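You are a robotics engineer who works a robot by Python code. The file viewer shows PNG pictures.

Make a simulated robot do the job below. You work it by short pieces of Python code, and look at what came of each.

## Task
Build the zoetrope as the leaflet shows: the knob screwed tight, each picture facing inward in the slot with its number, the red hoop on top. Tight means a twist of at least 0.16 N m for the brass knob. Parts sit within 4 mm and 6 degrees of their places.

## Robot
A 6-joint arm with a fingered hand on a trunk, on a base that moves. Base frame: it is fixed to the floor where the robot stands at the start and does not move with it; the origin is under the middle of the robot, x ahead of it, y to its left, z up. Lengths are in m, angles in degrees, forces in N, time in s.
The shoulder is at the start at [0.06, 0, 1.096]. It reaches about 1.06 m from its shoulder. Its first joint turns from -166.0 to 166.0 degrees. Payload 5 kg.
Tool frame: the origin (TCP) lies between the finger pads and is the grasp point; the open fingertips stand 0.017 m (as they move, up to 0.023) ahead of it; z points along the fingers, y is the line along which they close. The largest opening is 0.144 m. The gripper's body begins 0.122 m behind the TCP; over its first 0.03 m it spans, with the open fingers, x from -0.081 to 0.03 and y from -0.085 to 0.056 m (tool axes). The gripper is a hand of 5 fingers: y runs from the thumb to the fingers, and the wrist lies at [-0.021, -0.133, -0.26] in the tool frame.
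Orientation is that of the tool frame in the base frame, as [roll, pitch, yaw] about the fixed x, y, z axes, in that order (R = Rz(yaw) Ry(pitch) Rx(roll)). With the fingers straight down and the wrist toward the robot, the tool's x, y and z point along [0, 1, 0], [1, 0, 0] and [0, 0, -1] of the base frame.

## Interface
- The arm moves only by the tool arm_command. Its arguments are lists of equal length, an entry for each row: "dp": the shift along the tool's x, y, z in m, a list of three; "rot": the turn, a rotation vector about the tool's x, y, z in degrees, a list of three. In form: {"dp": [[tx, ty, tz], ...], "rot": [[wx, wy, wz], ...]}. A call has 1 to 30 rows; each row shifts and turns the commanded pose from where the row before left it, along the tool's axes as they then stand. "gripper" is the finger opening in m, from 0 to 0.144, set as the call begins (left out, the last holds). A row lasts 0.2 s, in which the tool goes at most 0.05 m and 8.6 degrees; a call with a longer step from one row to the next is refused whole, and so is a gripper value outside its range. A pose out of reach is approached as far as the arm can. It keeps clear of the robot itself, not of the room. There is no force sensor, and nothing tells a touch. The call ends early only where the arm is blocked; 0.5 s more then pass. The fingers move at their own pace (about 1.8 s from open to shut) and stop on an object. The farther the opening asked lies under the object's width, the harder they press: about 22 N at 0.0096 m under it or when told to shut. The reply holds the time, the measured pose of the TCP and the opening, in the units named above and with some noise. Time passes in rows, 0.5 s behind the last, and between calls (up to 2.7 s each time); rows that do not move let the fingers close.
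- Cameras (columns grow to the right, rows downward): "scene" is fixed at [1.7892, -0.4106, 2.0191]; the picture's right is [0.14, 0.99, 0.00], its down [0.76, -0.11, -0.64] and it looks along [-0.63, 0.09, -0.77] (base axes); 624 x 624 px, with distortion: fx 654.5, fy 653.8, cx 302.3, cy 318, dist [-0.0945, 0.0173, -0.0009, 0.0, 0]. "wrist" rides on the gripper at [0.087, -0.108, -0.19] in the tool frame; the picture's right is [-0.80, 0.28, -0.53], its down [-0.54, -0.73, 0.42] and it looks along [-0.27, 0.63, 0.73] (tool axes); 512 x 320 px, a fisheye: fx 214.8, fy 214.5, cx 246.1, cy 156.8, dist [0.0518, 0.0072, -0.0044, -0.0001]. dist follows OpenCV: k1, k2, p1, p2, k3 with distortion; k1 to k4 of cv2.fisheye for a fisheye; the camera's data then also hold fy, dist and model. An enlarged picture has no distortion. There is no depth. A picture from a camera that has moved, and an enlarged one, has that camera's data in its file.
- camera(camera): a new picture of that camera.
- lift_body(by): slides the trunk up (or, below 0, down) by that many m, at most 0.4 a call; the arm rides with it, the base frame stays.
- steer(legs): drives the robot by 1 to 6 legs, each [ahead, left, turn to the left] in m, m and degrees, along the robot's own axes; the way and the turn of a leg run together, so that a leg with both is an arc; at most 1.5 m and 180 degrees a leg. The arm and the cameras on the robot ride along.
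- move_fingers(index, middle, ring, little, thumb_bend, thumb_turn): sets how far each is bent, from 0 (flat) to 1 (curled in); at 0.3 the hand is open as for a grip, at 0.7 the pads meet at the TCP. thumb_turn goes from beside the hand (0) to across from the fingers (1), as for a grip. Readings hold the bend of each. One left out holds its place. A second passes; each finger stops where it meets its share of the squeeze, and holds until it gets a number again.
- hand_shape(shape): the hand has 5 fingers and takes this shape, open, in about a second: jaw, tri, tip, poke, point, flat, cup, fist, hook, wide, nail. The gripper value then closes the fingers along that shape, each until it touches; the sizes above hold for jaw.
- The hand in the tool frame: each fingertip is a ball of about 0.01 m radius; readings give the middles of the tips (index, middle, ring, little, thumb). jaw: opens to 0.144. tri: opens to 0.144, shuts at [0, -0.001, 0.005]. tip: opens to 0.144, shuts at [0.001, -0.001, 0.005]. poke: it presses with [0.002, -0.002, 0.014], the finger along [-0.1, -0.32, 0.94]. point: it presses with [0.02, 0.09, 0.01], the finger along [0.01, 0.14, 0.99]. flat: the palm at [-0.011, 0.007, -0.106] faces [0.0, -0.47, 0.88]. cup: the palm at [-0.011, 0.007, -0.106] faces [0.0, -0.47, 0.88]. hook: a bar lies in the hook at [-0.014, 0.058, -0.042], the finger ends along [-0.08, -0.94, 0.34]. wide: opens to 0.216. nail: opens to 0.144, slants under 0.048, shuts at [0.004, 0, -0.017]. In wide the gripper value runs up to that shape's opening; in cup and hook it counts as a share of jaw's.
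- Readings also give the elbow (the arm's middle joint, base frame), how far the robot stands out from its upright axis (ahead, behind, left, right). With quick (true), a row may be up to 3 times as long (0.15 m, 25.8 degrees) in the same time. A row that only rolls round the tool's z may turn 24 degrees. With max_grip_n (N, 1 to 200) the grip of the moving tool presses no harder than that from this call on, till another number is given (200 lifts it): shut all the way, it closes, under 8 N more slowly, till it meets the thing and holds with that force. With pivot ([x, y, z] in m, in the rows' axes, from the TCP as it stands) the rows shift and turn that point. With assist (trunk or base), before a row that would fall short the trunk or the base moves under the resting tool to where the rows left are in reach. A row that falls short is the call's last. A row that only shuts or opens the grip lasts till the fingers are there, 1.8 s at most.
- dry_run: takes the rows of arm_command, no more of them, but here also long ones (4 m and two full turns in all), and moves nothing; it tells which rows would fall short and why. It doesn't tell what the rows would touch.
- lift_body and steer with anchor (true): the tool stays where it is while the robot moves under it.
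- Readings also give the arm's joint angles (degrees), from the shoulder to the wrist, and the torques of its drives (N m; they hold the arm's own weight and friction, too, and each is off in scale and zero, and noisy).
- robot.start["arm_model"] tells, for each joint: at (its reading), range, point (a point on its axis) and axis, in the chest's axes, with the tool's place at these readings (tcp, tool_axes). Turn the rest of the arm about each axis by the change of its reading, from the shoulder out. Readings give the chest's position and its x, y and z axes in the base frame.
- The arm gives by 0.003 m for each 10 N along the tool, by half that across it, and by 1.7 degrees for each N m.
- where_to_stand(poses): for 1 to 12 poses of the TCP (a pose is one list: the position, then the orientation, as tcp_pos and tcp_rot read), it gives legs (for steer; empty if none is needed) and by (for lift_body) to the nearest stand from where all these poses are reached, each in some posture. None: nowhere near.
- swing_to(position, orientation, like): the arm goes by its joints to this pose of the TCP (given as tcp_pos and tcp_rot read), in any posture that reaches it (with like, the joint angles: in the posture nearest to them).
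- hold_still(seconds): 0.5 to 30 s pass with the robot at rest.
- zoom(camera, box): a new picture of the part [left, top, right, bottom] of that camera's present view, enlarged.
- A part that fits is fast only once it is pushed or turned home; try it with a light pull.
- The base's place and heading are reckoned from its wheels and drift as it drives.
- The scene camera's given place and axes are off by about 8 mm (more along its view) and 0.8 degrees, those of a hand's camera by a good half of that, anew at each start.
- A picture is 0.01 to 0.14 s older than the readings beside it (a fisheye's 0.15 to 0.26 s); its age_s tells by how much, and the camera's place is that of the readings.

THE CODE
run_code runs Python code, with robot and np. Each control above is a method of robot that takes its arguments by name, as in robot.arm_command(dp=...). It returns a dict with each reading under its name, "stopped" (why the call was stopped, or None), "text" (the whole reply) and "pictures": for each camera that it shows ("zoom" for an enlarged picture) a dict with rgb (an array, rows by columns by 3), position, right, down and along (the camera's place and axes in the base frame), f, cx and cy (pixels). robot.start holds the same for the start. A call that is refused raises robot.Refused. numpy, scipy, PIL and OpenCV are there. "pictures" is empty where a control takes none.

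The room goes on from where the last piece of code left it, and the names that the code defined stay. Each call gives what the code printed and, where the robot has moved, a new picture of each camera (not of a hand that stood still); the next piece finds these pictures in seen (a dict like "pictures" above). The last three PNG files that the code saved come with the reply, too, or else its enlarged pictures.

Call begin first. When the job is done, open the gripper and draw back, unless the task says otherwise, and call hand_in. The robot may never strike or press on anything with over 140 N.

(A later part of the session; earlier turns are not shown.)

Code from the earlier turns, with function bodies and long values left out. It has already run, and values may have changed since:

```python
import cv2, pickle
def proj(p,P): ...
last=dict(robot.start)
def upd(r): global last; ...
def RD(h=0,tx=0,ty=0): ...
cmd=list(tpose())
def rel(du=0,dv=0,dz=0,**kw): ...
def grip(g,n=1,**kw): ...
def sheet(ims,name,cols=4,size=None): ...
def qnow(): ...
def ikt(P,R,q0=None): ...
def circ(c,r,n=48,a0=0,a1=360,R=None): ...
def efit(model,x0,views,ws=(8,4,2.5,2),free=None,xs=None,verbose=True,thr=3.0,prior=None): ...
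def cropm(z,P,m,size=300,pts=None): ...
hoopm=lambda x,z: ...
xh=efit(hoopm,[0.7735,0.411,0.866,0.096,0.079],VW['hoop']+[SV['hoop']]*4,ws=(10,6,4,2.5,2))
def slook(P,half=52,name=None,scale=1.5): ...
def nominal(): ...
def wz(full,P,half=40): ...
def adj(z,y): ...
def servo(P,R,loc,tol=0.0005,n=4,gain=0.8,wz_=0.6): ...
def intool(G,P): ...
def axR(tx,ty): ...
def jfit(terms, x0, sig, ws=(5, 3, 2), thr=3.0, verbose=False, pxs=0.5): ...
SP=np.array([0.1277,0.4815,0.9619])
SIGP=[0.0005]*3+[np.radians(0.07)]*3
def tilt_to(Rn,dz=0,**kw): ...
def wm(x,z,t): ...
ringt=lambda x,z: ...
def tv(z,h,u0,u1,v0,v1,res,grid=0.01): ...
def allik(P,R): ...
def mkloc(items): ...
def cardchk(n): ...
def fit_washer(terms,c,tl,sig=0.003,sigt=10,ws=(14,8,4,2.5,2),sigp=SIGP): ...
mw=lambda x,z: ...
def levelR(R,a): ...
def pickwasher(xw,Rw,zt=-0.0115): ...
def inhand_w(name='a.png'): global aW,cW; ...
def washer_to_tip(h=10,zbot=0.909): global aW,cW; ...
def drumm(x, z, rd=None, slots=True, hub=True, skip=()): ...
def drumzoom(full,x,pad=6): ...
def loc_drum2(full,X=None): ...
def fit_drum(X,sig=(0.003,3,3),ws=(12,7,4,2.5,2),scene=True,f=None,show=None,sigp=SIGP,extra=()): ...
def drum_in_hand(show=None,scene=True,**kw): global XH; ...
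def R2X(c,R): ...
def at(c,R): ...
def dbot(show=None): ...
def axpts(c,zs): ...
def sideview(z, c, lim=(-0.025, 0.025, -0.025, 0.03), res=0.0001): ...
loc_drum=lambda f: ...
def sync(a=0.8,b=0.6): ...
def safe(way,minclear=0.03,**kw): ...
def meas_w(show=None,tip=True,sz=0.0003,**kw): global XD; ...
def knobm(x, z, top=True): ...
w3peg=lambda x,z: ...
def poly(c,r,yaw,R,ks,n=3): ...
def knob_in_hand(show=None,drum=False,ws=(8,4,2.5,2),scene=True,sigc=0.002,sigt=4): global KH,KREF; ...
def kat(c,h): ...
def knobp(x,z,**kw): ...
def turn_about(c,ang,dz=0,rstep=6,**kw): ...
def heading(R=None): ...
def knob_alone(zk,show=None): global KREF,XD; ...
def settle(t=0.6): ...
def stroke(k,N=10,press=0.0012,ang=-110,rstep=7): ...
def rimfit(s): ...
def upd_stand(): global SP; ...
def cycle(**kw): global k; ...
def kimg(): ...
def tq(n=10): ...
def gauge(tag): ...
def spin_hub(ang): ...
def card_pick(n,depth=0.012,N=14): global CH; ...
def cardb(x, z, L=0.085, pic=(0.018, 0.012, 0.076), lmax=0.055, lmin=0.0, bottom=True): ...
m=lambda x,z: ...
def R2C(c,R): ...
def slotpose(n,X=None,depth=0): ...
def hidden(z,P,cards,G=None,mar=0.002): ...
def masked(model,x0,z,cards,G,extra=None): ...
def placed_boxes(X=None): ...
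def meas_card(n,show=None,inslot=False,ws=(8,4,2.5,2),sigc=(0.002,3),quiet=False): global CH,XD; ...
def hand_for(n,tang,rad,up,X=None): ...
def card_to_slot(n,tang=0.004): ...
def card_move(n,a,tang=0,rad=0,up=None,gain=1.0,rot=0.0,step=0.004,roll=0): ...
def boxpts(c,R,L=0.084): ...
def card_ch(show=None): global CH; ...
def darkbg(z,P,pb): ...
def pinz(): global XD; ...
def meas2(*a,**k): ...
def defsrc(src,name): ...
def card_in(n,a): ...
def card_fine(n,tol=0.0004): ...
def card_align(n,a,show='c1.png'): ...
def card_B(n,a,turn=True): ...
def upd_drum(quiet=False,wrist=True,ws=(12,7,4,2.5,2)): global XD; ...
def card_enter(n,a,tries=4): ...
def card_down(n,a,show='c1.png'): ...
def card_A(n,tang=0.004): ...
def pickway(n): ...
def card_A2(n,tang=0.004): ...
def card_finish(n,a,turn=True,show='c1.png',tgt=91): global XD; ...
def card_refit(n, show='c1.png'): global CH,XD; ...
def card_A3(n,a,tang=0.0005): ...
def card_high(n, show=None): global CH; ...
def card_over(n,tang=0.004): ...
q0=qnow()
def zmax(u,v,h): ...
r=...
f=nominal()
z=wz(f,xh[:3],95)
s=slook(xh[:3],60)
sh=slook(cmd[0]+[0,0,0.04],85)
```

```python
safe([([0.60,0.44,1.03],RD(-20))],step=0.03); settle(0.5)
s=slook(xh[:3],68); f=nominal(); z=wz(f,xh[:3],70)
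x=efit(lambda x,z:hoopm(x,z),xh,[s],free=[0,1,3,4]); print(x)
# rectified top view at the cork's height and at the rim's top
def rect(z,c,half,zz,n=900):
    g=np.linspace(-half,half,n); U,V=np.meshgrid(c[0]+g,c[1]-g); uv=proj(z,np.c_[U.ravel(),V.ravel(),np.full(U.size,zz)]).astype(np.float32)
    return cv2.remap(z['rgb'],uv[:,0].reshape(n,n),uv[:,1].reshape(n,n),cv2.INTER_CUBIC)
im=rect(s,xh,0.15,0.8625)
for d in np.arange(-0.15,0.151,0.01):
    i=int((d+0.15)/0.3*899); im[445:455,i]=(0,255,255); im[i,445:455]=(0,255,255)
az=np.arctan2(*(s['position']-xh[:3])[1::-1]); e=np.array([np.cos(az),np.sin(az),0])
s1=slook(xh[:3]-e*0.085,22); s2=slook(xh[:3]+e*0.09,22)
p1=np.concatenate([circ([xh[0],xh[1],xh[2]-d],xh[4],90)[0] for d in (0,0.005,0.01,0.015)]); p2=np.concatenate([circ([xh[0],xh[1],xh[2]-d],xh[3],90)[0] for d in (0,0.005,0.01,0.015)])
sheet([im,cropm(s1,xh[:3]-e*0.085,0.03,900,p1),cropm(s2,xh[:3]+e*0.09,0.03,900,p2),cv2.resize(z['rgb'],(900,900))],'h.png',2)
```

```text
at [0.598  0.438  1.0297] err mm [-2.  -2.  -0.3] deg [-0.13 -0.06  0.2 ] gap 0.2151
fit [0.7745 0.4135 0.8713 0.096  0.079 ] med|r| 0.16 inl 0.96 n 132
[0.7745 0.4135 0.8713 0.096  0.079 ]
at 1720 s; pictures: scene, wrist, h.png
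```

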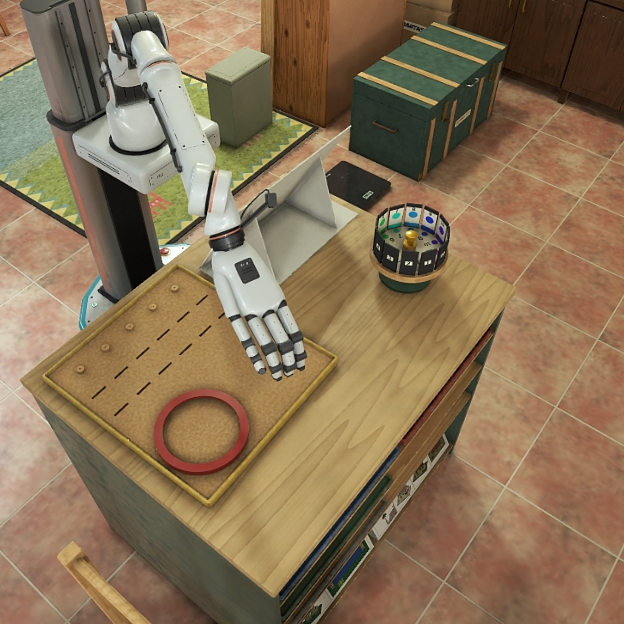

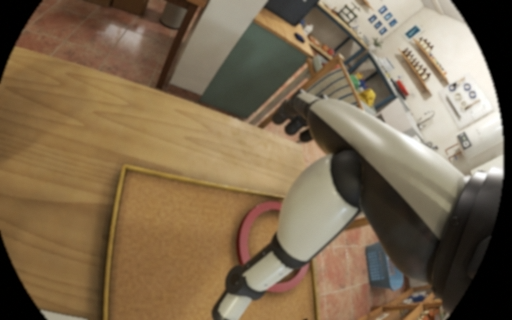

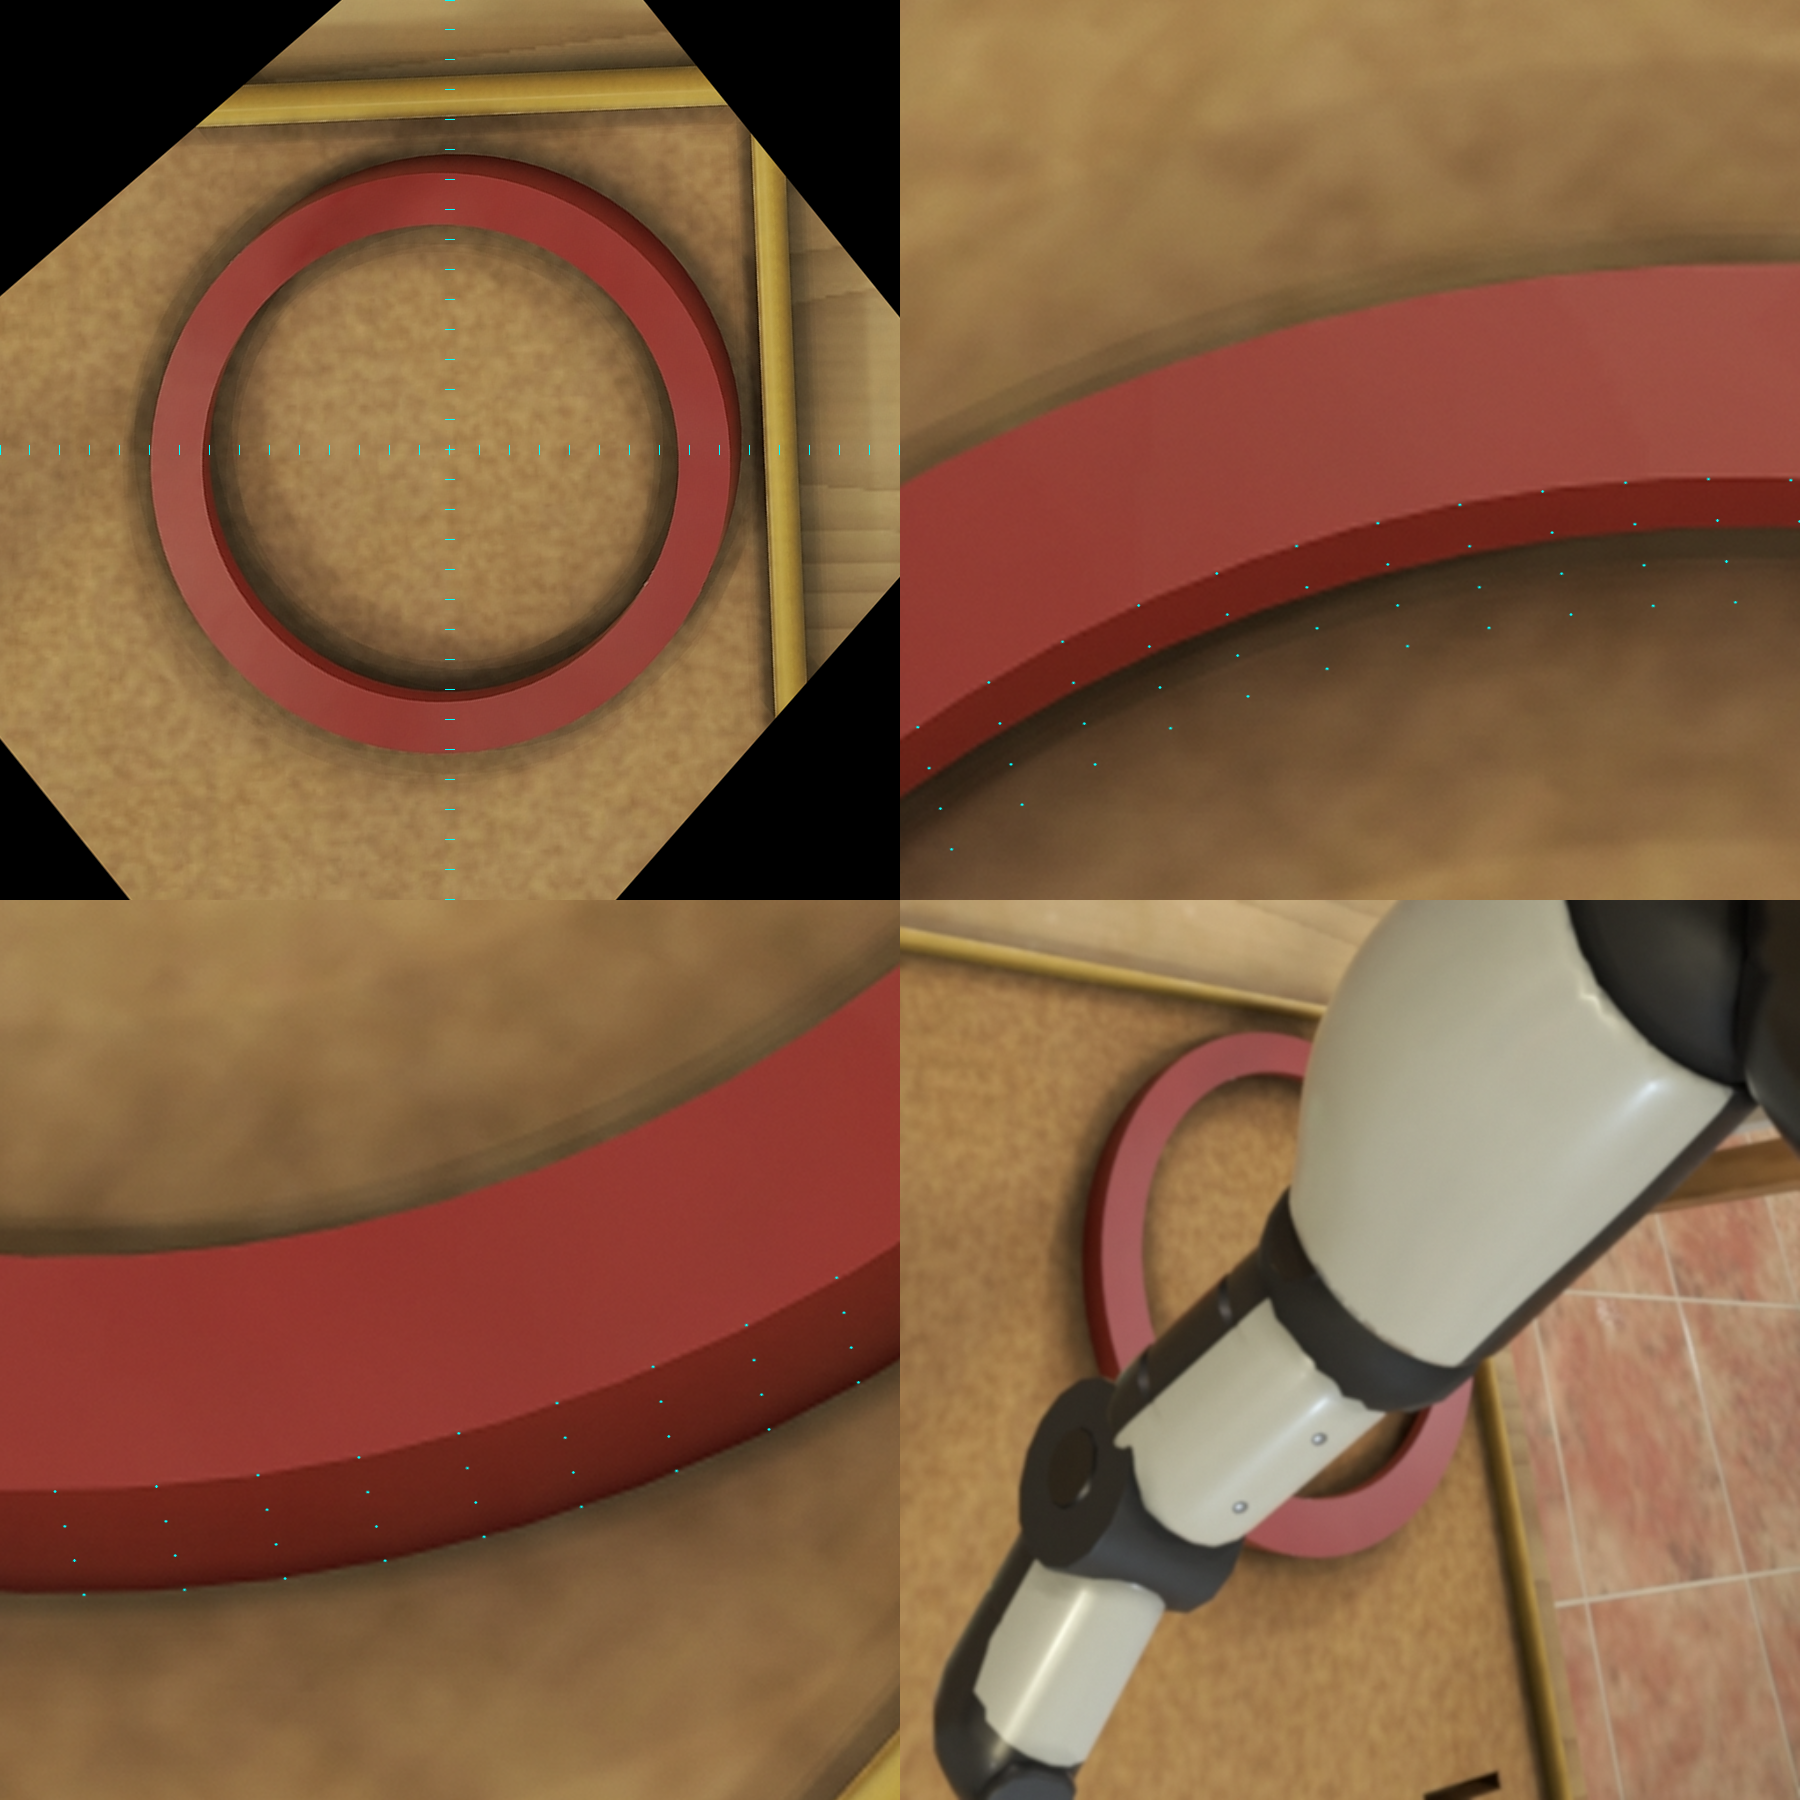

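```python
xh=x.copy()
HH=-35; RH=RD(HH)
def capsmask(z,P,G):
    # wide hand: thumb, fingers, palm as spheres
    S=[]
    segs=[((0,-0.11,-0.016),(0,-0.075,-0.065),0.017),((0,-0.075,-0.065),(0.003,-0.05,-0.11),0.028),((0.003,-0.05,-0.11),(0,-0.06,-0.16),0.034),((-0.02,0.0,-0.13),(-0.02,-0.08,-0.2),0.06)]
    for xx,zz in ((0.009,0),(-0.016,0),(-0.039,-0.005),(-0.063,-0.03)): segs+=[((xx,0.11,-0.016+zz),(xx,0.085,-0.06+zz/2),0.016),((xx,0.085,-0.06+zz/2),(xx,0.03,-0.12),0.02)]
    for a,b,r in segs:
        for s_ in np.linspace(0,1,6): S.append(np.r_[G[0]+G[1]@(np.array(a)*(1-s_)+np.array(b)*s_),r])
    S=np.array(S); o=z['position']; D=P-o; Ln=np.linalg.norm(D,axis=1); Dn=D/Ln[:,None]; t=Dn@(S[:,:3]-o).T
    d2=((S[:,:3]-o)**2).sum(1)[None]-t**2; return ((d2<S[:,3]**2)&(t<Ln[:,None]+0.005)).any(1)
def hoopP(x):
    # x: top centre(3), tilt x, tilt y -> top outer, top inner, bottom outer, flange underside inner
    R=axR(x[3],x[4]); o=[]
    for r_,dz,n_ in ((0.096,0,90),(0.079,0,72),(0.096,-0.015,90),(0.079,-0.006,72)):
        P,Tn=circ([0,0,dz],r_,n_); o.append((np.array(x[:3])+P@R.T,Tn@R.T))
    return o
def hoopterm(z,x0,G,off=6):
    o=hoopP(x0); c=np.array(x0[:3]); ks=[]
    for i,(P,Tn) in enumerate(o):
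        rad=P-c; rad[:,2]=0; rad/=np.linalg.norm(rad,axis=1)[:,None]; D=z['position']-P; D/=np.linalg.norm(D,axis=1)[:,None]; f_=(rad*D).sum(1)
        k=[(f_<-0.02)|(f_>0.3),(f_>0.02)|(f_<-0.55),f_>0.12,f_<-0.3][i]
        if G is not None: k=k&~capsmask(z,P,G)
        ks.append(k)
    def m(x,v):
        o=hoopP(x[off:off+5]); return np.concatenate([P[k] for (P,T_),k in zip(o,ks)]),np.concatenate([T_[k] for (P,T_),k in zip(o,ks)])
    return (z,m)
XH=np.r_[xh[:3],0,0]
def hoopviews(f,c):
    G=f['tp']; V=[]
    for d in ([0.05,0.06,0],[0.06,-0.05,0],[-0.05,0.03,0]):
        P=np.array(c)+G[1]@np.array(d)
        try: V.append(wz(f,P,62))
        except Exception as e: print('zoom',e)
    return V
def loc_hoop(f,show=None):
    V=hoopviews(f,XH[:3]); T_=[hoopterm(v,XH,f['tp']) for v in V]
    x,q=jfit(T_,np.r_[np.zeros(6),XH],list(SIGP)+[0]*5,ws=(9,5,3,2),thr=4); o=adj(f,x[:6]); print('   q',q)
    if show: sheet([cv2.resize(drawpts(adj(v,x[:6]),m(x,v)[0]),(700,700)) for v,m in T_],show,2)
    return o
def drawpts(z,P):
    im=z['rgb'].copy()
    for u_,v_ in proj(z,P):
        if 0<=u_<im.shape[1] and 0<=v_<im.shape[0]: cv2.circle(im,(int(u_*16),int(v_*16)),12,(0,255,255),-1,cv2.LINE_AA,4)
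    return im
PG=np.array([xh[0],xh[1],0.8565])-RH@[-0.002,-0.001,0]
safe([(PG+[0,0,0.12],RH),(PG+[0,0,0.035],RH)],step=0.025)
f=servo(PG+[0,0,0.035],RH,lambda f:loc_hoop(f,'h.png'),tol=0.001,n=3)
```

```text
at [0.7754 0.4144 0.8905] err mm [ 2.  -1.1 -1. ] deg [0.2  0.11 0.3 ] gap 0.2151
   q [(66, 0.97), (36, 0.94), (39, 0.97)]
  servo e [-0.56  1.32  2.05] [ 0.13 -0.04  0.14]
   q [(63, 1.0), (35, 0.94), (38, 1.0)]
  servo e [-0.13 -0.54 -0.37] [0.14 0.05 0.13]
at 1725 s; pictures: scene, wrist, h.png
```

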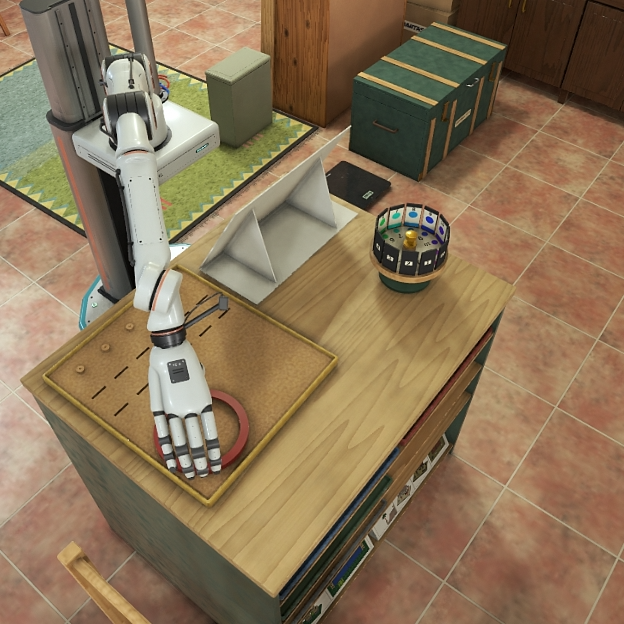

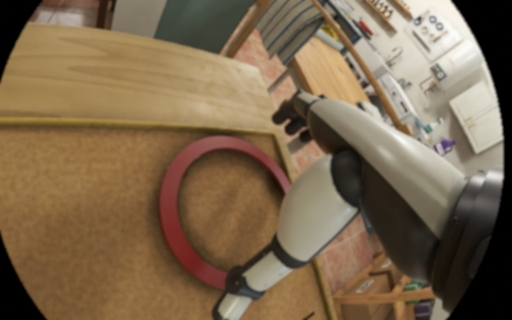

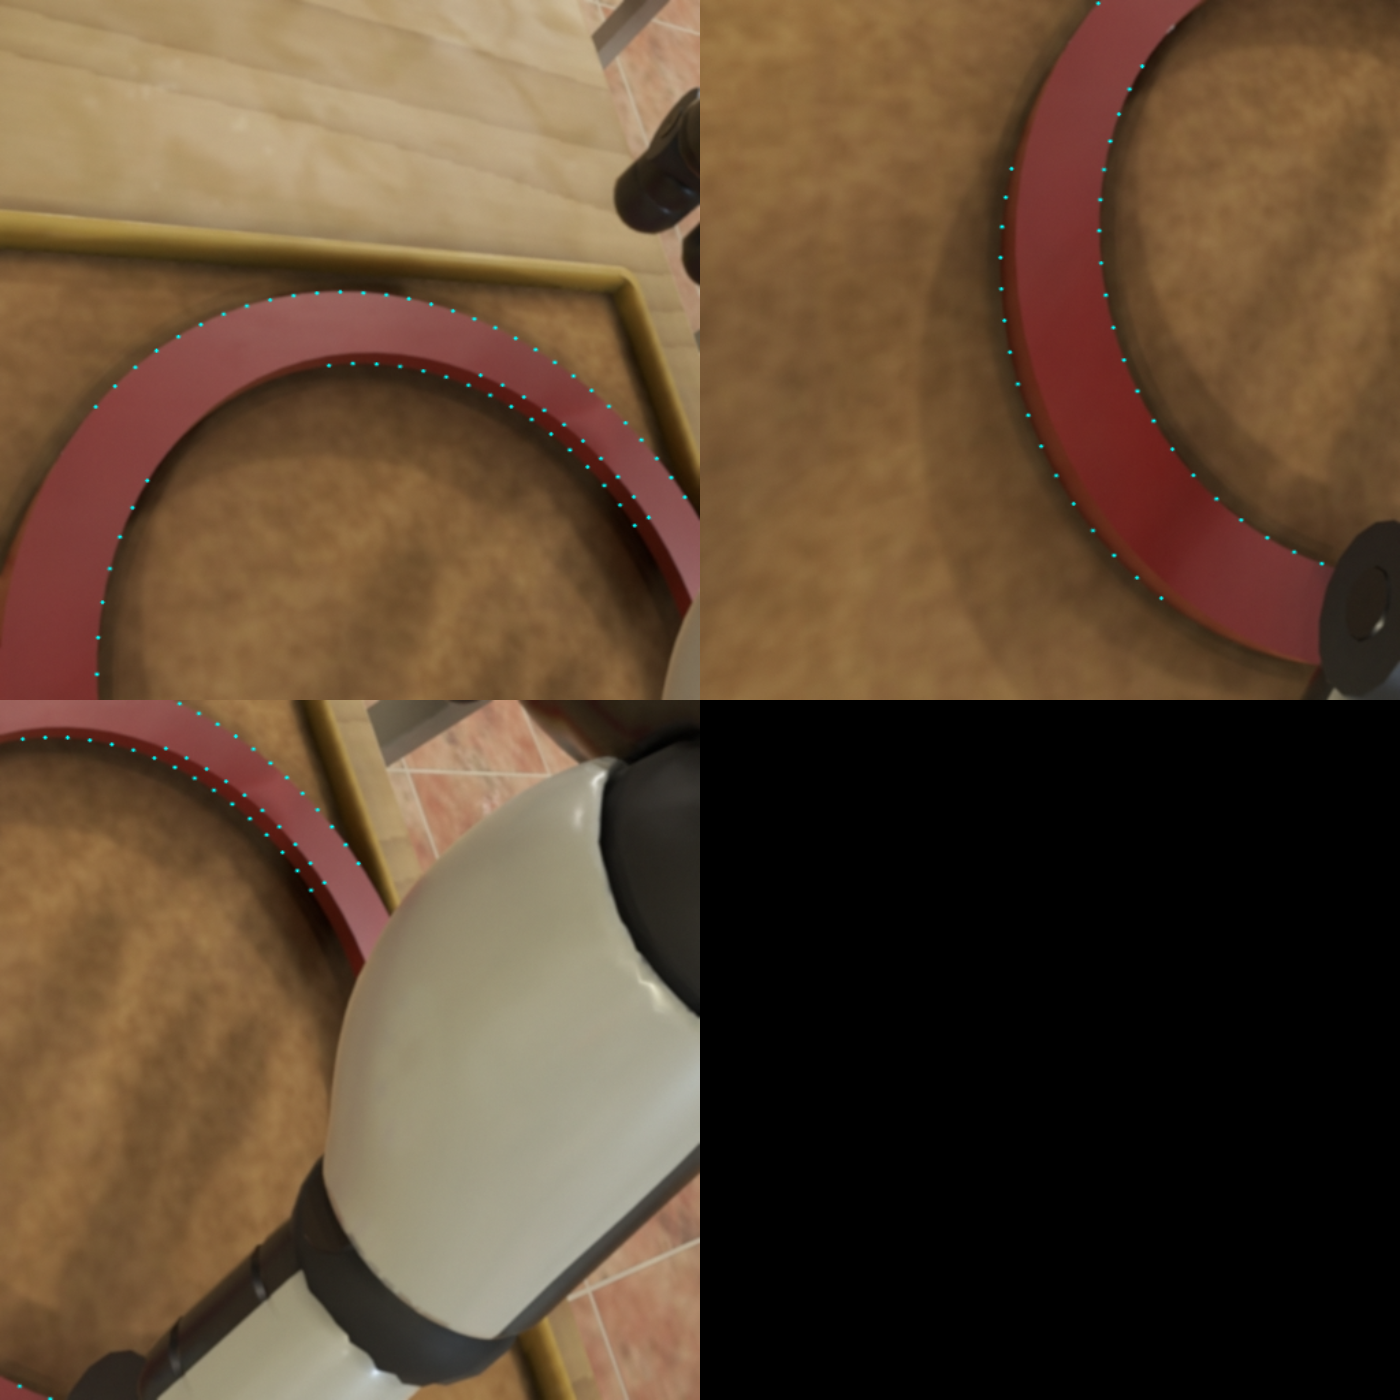

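```python
rel(dz=-0.035,step=0.006); f=servo(PG,RH,loc_hoop,tol=0.0008,n=3)
print(last['joint torques'])
for g in (0.2,0.194):
    r=grip(g,3,max_grip_n=14); print(r['fingertips'],r['joint torques'])
def closeups(name='h.png'):
    f=nominal(); G=f['tp']; Pt=G[0]+G[1]@[0,-0.1,-0.015]; Pf=G[0]+G[1]@[-0.005,0.1,-0.015]
    ims=[]
    for v in (wz(f,Pt,40),wz(f,Pf,30),slook(Pf,30)): ims.append(cv2.resize(v['rgb'],(650,650),interpolation=cv2.INTER_CUBIC))
    sheet(ims,name,3)
closeups()
```

```text
at [0.7741 0.4177 0.8581] err mm [-0.4  2.   0.8] deg [-0.    0.1   0.12] gap 0.2151
   q [(52, 1.0), (35, 0.94), (21, 1.0)]
  servo e [-0.69 -0.81 -1.63] [ 0.16 -0.02  0.2 ]
   q [(49, 1.0), (35, 0.97), (20, 1.0)]
  servo e [ 0.4  -0.53 -0.58] [ 0.22 -0.04  0.12]
[0.75, -35.55, -0.1, -13.02, 0.09, -1.93, 0.04]
gap 0.1996 tips [0.0095, 0.1095, -0.0167] [-0.0148, 0.111, -0.016] [0.0001, -0.1102, -0.0167] err [-1.   0.3  1. ]
[[0.0095, 0.1095, -0.0167], [-0.0148, 0.111, -0.016], [-0.0392, 0.1114, -0.0217], [-0.0634, 0.1059, -0.0486], [0.0001, -0.1102, -0.0167]] [-0.09, -35.33, 0.19, -12.99, 0.04, -2.08, 0.11]
gap 0.1965 tips [0.0087, 0.105, -0.0139] [-0.0157, 0.1079, -0.014] [-0.0003, -0.1074, -0.0125] err [-1.2  1.4  1.5]
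[[0.0087, 0.105, -0.0139], [-0.0157, 0.1079, -0.014], [-0.0389, 0.1039, -0.0138], [-0.0611, 0.0992, -0.0408], [-0.0003, -0.1074, -0.0125]] [0.08, -34.22, -0.11, -12.45, 0.02, -2.13, 0.15]
at 1731 s; pictures: scene, wrist, h.png
```

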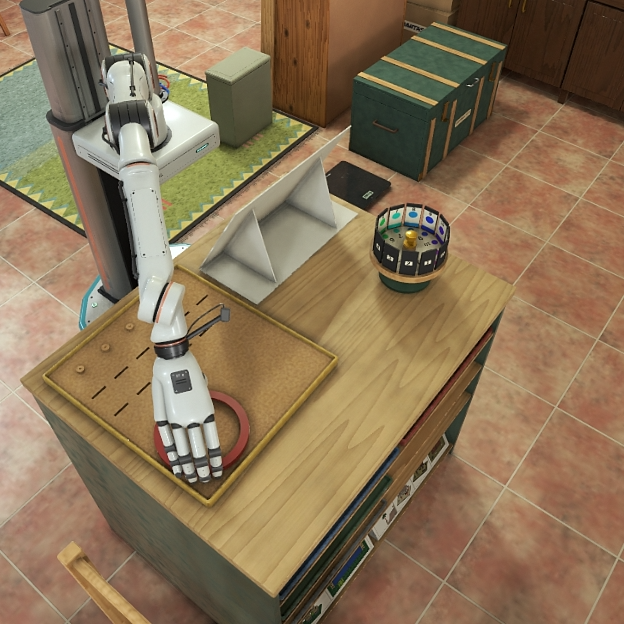

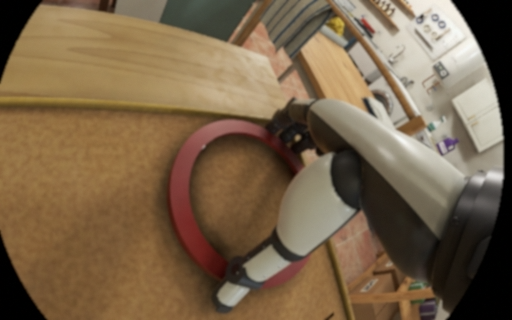

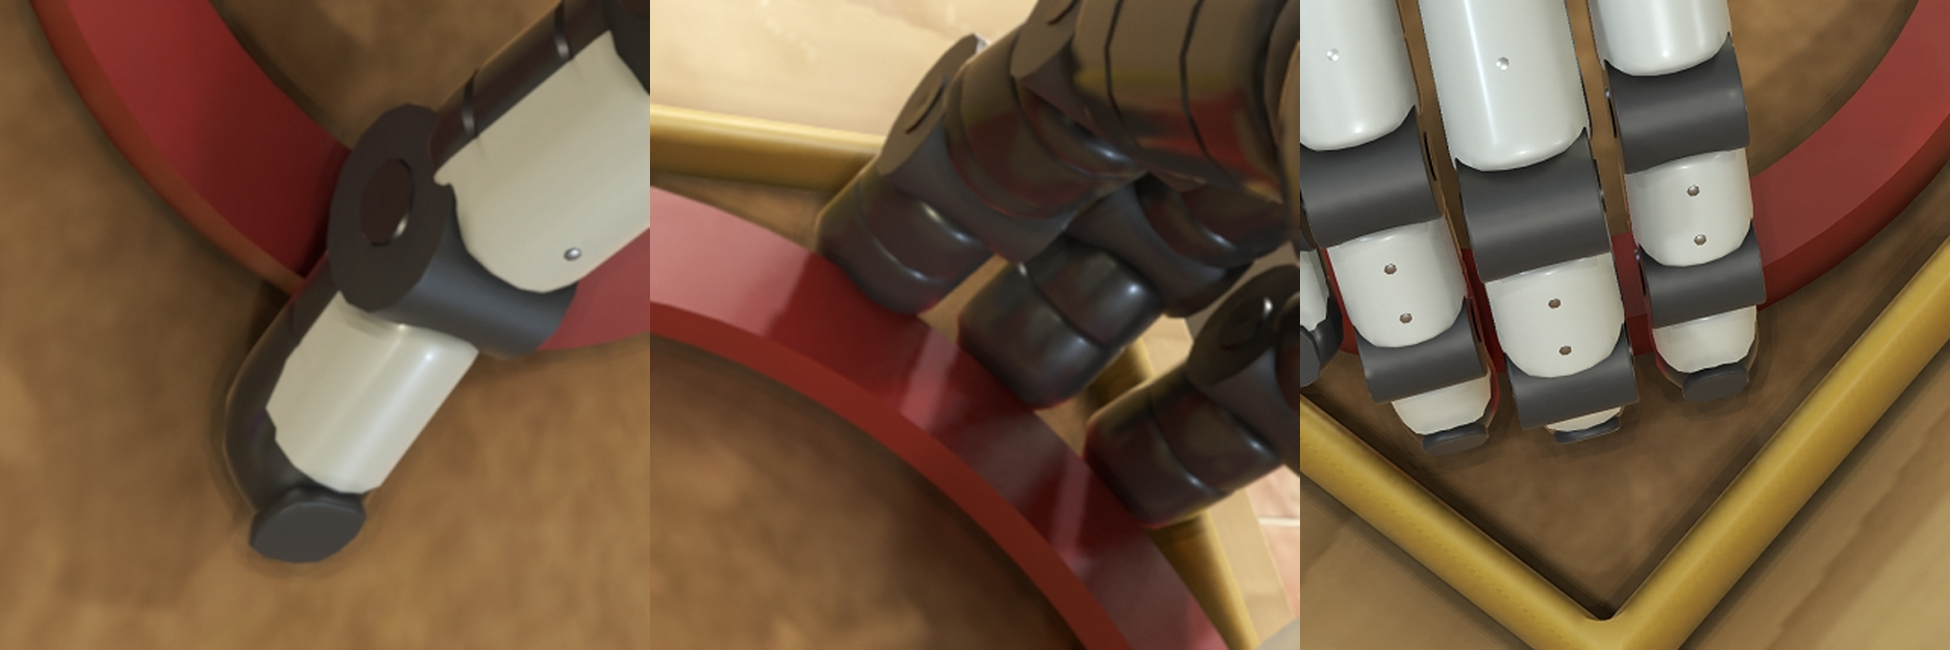

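```python
grip(0.206,2); rel(dz=-0.0032,step=0.001); f=loc_hoop(nominal()); print('true',f['tp'][0]-PG,last['joint torques'])
for g in (0.196,0.188,0.18):
    r=grip(g,3,max_grip_n=18); print(r['fingertips'],r['joint torques'])
settle(0.5); f=loc_hoop(nominal()); print('true',f['tp'][0]-PG)
closeups()
```

```text
gap 0.2061 tips [0.009, 0.112, -0.0191] [-0.016, 0.1138, -0.0192] [0.0, -0.1141, -0.0192] err [-1.   0.8  2.5]
at [0.7739 0.4161 0.8531] err mm [-0.1  1.1  0.3] deg [0.08 0.04 0.02] gap 0.2064
   q [(49, 1.0), (33, 0.97), (17, 1.0)]
true [-0.0016 -0.0026 -0.0021] [0.24, -35.98, 0.28, -12.59, 0.05, -2.04, 0.14]
gap 0.1974 tips [0.0089, 0.108, -0.0148] [-0.0163, 0.1089, -0.015] [0.0003, -0.108, -0.0137] err [-0.6  0.3  2. ]
[[0.0089, 0.108, -0.0148], [-0.0163, 0.1089, -0.015], [-0.0388, 0.1042, -0.0134], [-0.0618, 0.1001, -0.042], [0.0003, -0.108, -0.0137]] [0.0, -34.51, 0.13, -12.64, -0.08, -2.1, 0.07]
gap 0.1962 tips [0.0091, 0.1071, -0.0144] [-0.0156, 0.1086, -0.0129] [-0.0001, -0.1069, -0.0124] err [-0.5  0.8  2. ]
[[0.0091, 0.1071, -0.0144], [-0.0156, 0.1086, -0.0129], [-0.0388, 0.1042, -0.0134], [-0.0617, 0.0986, -0.0419], [-0.0001, -0.1069, -0.0124]] [0.24, -33.85, -0.28, -11.82, -0.05, -1.71, 0.02]
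gap 0.195 tips [0.0083, 0.1065, -0.014] [-0.016, 0.1077, -0.0127] [-0.0001, -0.1069, -0.0124] err [-0.2  0.7  2.2]
[[0.0083, 0.1065, -0.014], [-0.016, 0.1077, -0.0127], [-0.0388, 0.1033, -0.0128], [-0.0623, 0.0992, -0.0415], [-0.0001, -0.1069, -0.0124]] [0.18, -33.57, -0.19, -11.48, -0.1, -1.63, -0.01]
   q [(18, 0.56), (5, 0.4), (14, 0.29)]
true [ 0.0006  0.0017 -0.0013]
at 1737 s; pictures: scene, wrist, h.png
```

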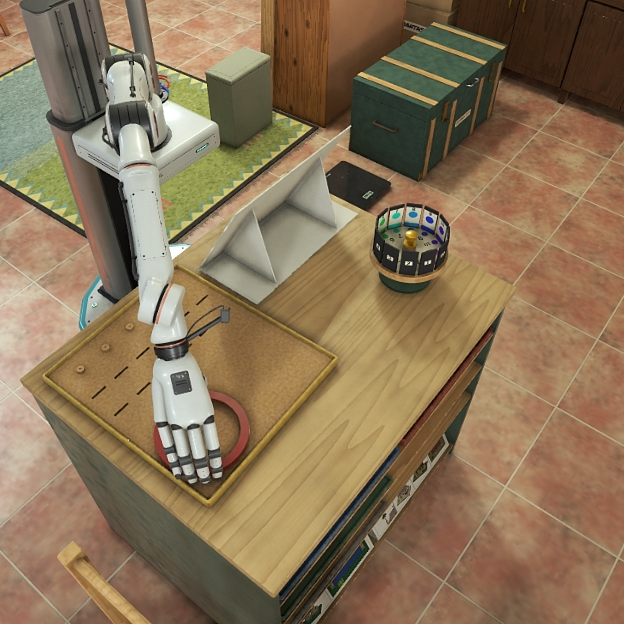

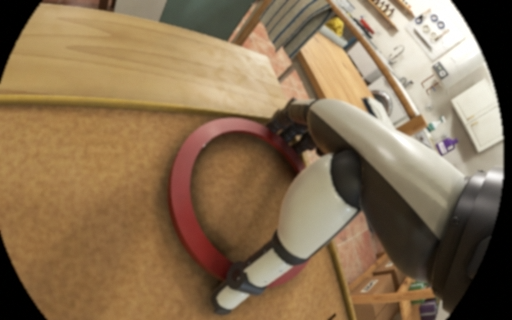

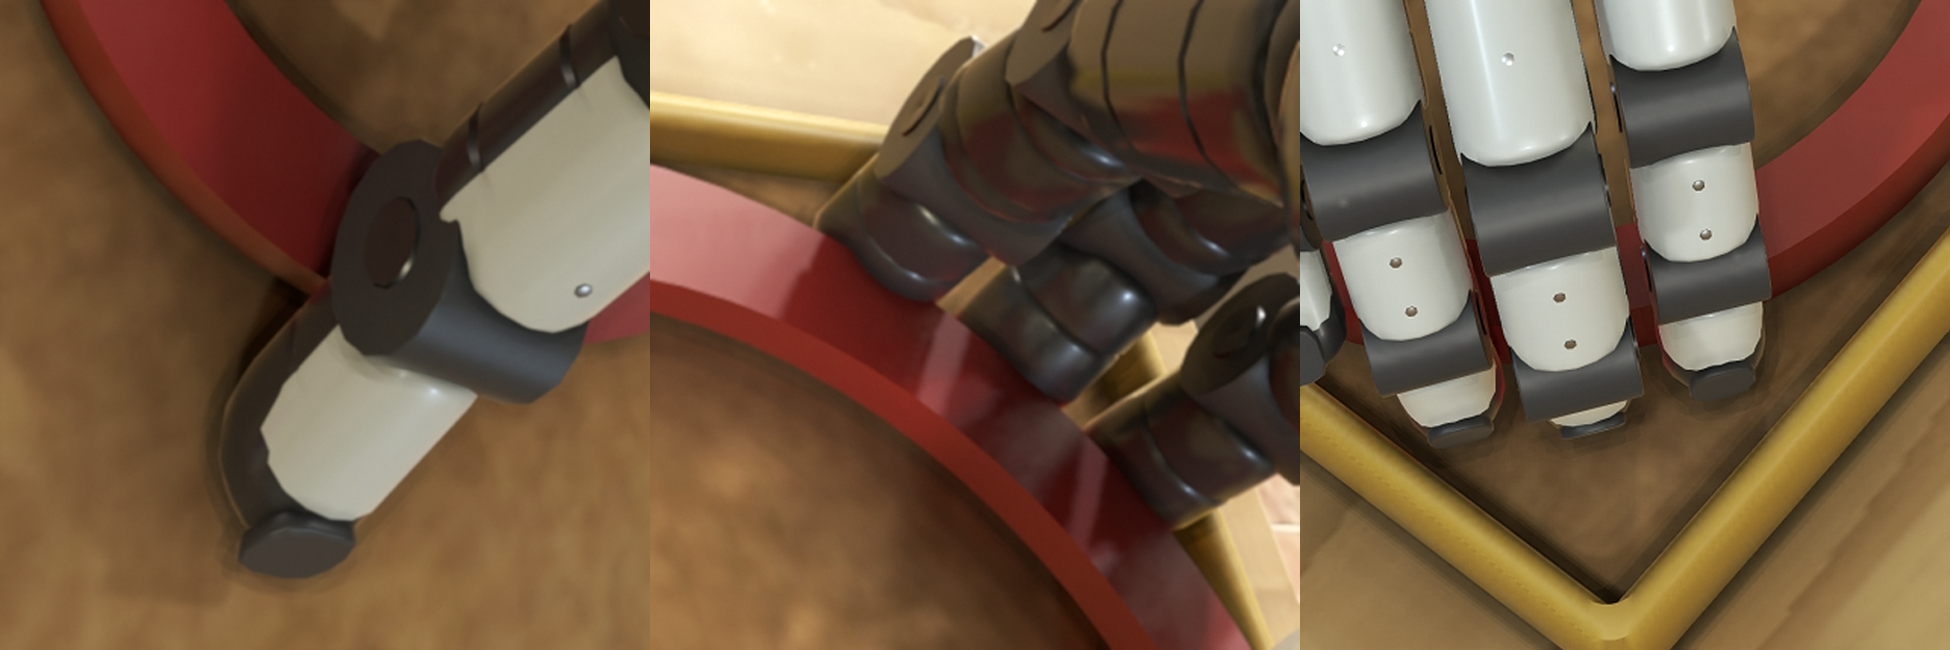

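```python
def meas_hoop(X0,show=None,ws=(20,12,7,4,2.5,2),sig=(0.004,2),quiet=False):
    settle(0.5); f=nominal(); G=f['tp']; V=hoopviews(f,X0[:3])+[slook(X0[:3],62)]
    x=np.r_[np.zeros(6),X0]
    for w in (ws[:3],ws[3:]):
        T_=[hoopterm(v,x[6:],G) for v in V]
        x,q=jfit(T_,np.r_[np.zeros(6),x[6:]],[0.0007]*3+[np.radians(0.1)]*3+[sig[0]]*3+[sig[1]]*2,ws=w,thr=4)
    G=adj(f,x[:6])['tp']; X=x[6:]; HT=(intool(G,X[:3]),G[1].T@axR(X[3],X[4])[:,2])
    if not quiet: print('hoop',X[:3].round(4),'tilt',X[3:].round(2),'in tool',(HT[0]*1000).round(1),(HT[1]*57.3).round(1)[:2],q,'gap',last['finger_gap'])
    if show: sheet([cv2.resize(drawpts(adj(v,x[:6]) if 'tp' in v else v,m(x,v)[0]),(650,650)) for v,m in T_],show,2)
    return X,G,HT
X,G,HT=meas_hoop(XH)
rel(dz=0.008,step=0.001); print(last['joint torques'],last['fingertips'])
X,G,HT=meas_hoop(X+[0,0,0.003,0,0],'h.png')
```

```text
hoop [0.7772 0.4171 0.8714] tilt [0.05 0.1 ] in tool [ -1.9   3.  -16.9] [-0.   0.3] [(49, 1.0), (37, 0.95), (18, 1.0), (65, 0.98)] gap 0.1938
at [0.7726 0.4174 0.8605] err mm [-1.4  2.4 -0.3] deg [ 0.02 -0.04 -0.08] gap 0.1899
[0.33, -35.46, 0.24, -12.8, -0.05, -2.11, 0.11] [[0.0091, 0.1022, -0.0108], [-0.0162, 0.1045, -0.0121], [-0.0398, 0.102, -0.0126], [-0.0617, 0.0983, -0.0396], [0.0002, -0.1044, -0.0108]]
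hoop [0.7744 0.4157 0.8714] tilt [0.02 0.01] in tool [ -2.8   0.1 -10.3] [0.  0.1] [(54, 1.0), (35, 0.94), (23, 1.0), (63, 1.0)] gap 0.187
at 1740 s; pictures: scene, wrist, h.png
```

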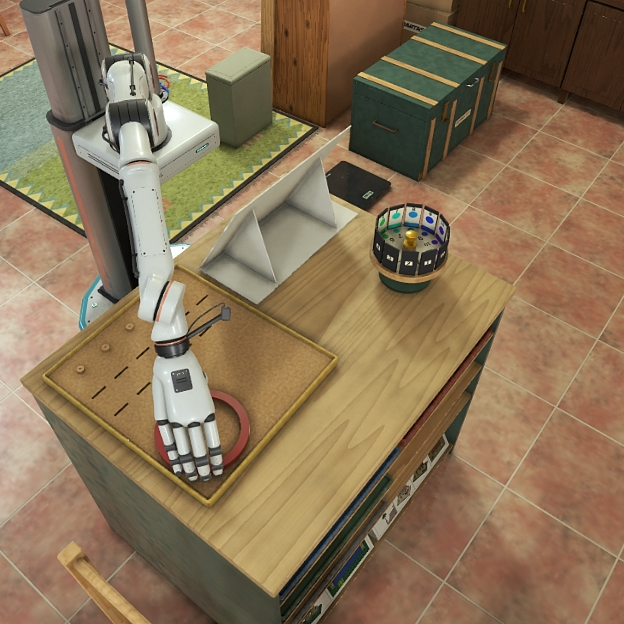

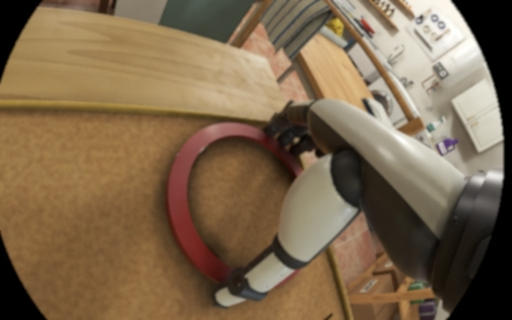

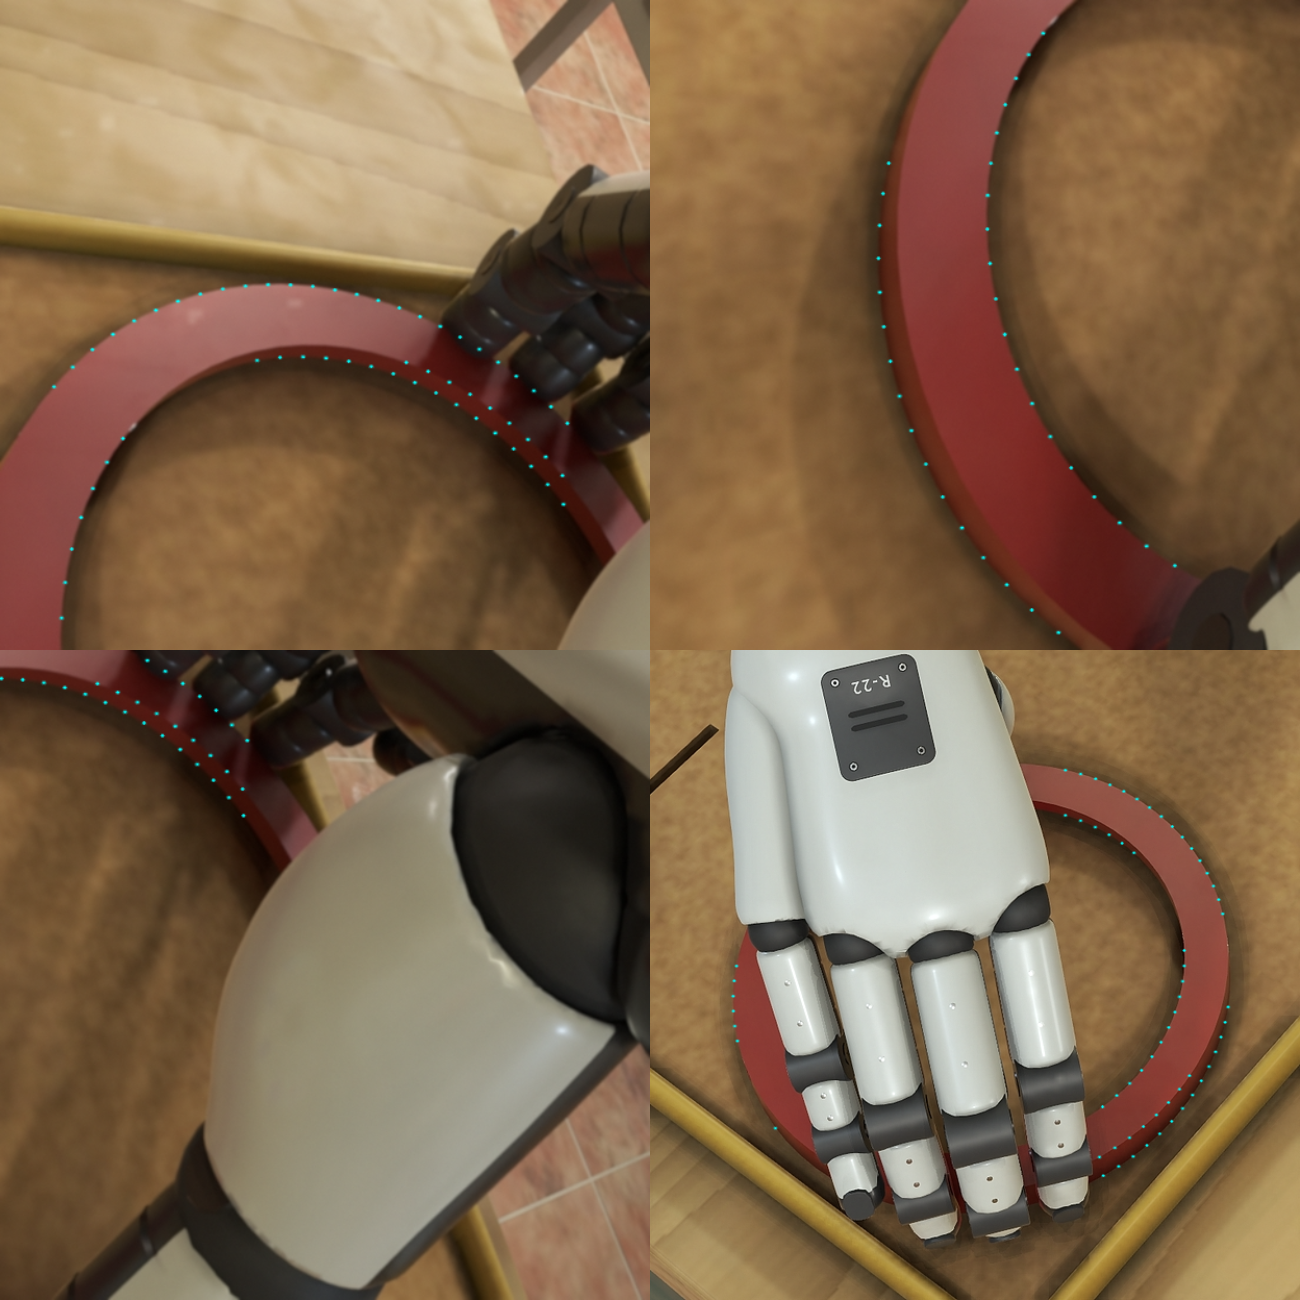

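```python
grip(0.216,3); rel(dz=0.07,step=0.012)
X,G,HT=meas_hoop(X); XH=np.r_[X[:2],0.8713,0,0]
r=upd(robot.hand_shape(shape='nail')); print(r['finger_gap'],r['fingertips'])
for g in (0.04,0.03,0.022,0.017,0.012):
    r=upd(robot.arm_command(dp=[[0,0,0]]*3,rot=[[0,0,0]]*3,gripper=g)); print(g,r['finger_gap'],r['fingertips'])
    if g==0.017:
        settle(0.5); f=nominal(); P=f['tp'][0]; sheet([cv2.resize(v['rgb'],(750,750),interpolation=cv2.INTER_CUBIC) for v in (wz(f,P+[0,0,0.015],40),slook(P+[0,0,0.015],30))],'h.png',2)
```

```text
gap 0.2153 tips [0.009, 0.1162, -0.0248] [-0.016, 0.118, -0.0239] [0.0002, -0.1202, -0.023] err [-1.2  2.4 -0.3]
at [0.7719 0.4163 0.9319] err mm [-2.   1.3  1.1] deg [ 0.19 -0.15 -0.08] gap 0.2153
hoop [0.7742 0.4157 0.871 ] tilt [-0.01 -0.03] in tool [-2.3  1.1 60.1] [0.1 0.1] [(74, 0.96), (42, 0.93), (56, 0.98), (97, 1.0)] gap 0.2153
0.1429 [[-0.0003, 0.0823, 0.0035], [-0.0132, -0.0038, -0.065], [-0.0361, -0.009, -0.0741], [-0.0527, -0.0116, -0.079], [0.0013, -0.0839, 0.003]]
0.04 0.0396 [[0.0011, 0.0297, -0.0157], [-0.0127, -0.0053, -0.0669], [-0.0351, -0.0098, -0.0784], [-0.0529, -0.0125, -0.0872], [0.003, -0.0313, -0.0179]]
0.03 0.0296 [[0.0026, 0.0254, -0.0159], [-0.0127, -0.0053, -0.0669], [-0.0354, -0.0101, -0.0793], [-0.0518, -0.0121, -0.0875], [0.0029, -0.0272, -0.0177]]
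0.022 0.0221 [[0.0039, 0.0221, -0.0163], [-0.0122, -0.0047, -0.0677], [-0.0354, -0.0101, -0.0793], [-0.0523, -0.0116, -0.0869], [0.0035, -0.0219, -0.0179]]
0.017 0.0176 [[0.0045, 0.0186, -0.0161], [-0.0122, -0.0047, -0.0677], [-0.0342, -0.011, -0.078], [-0.051, -0.0121, -0.0876], [0.0029, -0.0198, -0.0181]]
0.012 0.0115 [[0.0044, 0.0167, -0.0159], [-0.013, -0.0054, -0.0681], [-0.0351, -0.01, -0.0788], [-0.0521, -0.0104, -0.0882], [0.0029, -0.0161, -0.0177]]
at 1754 s; pictures: scene, wrist, h.png
```

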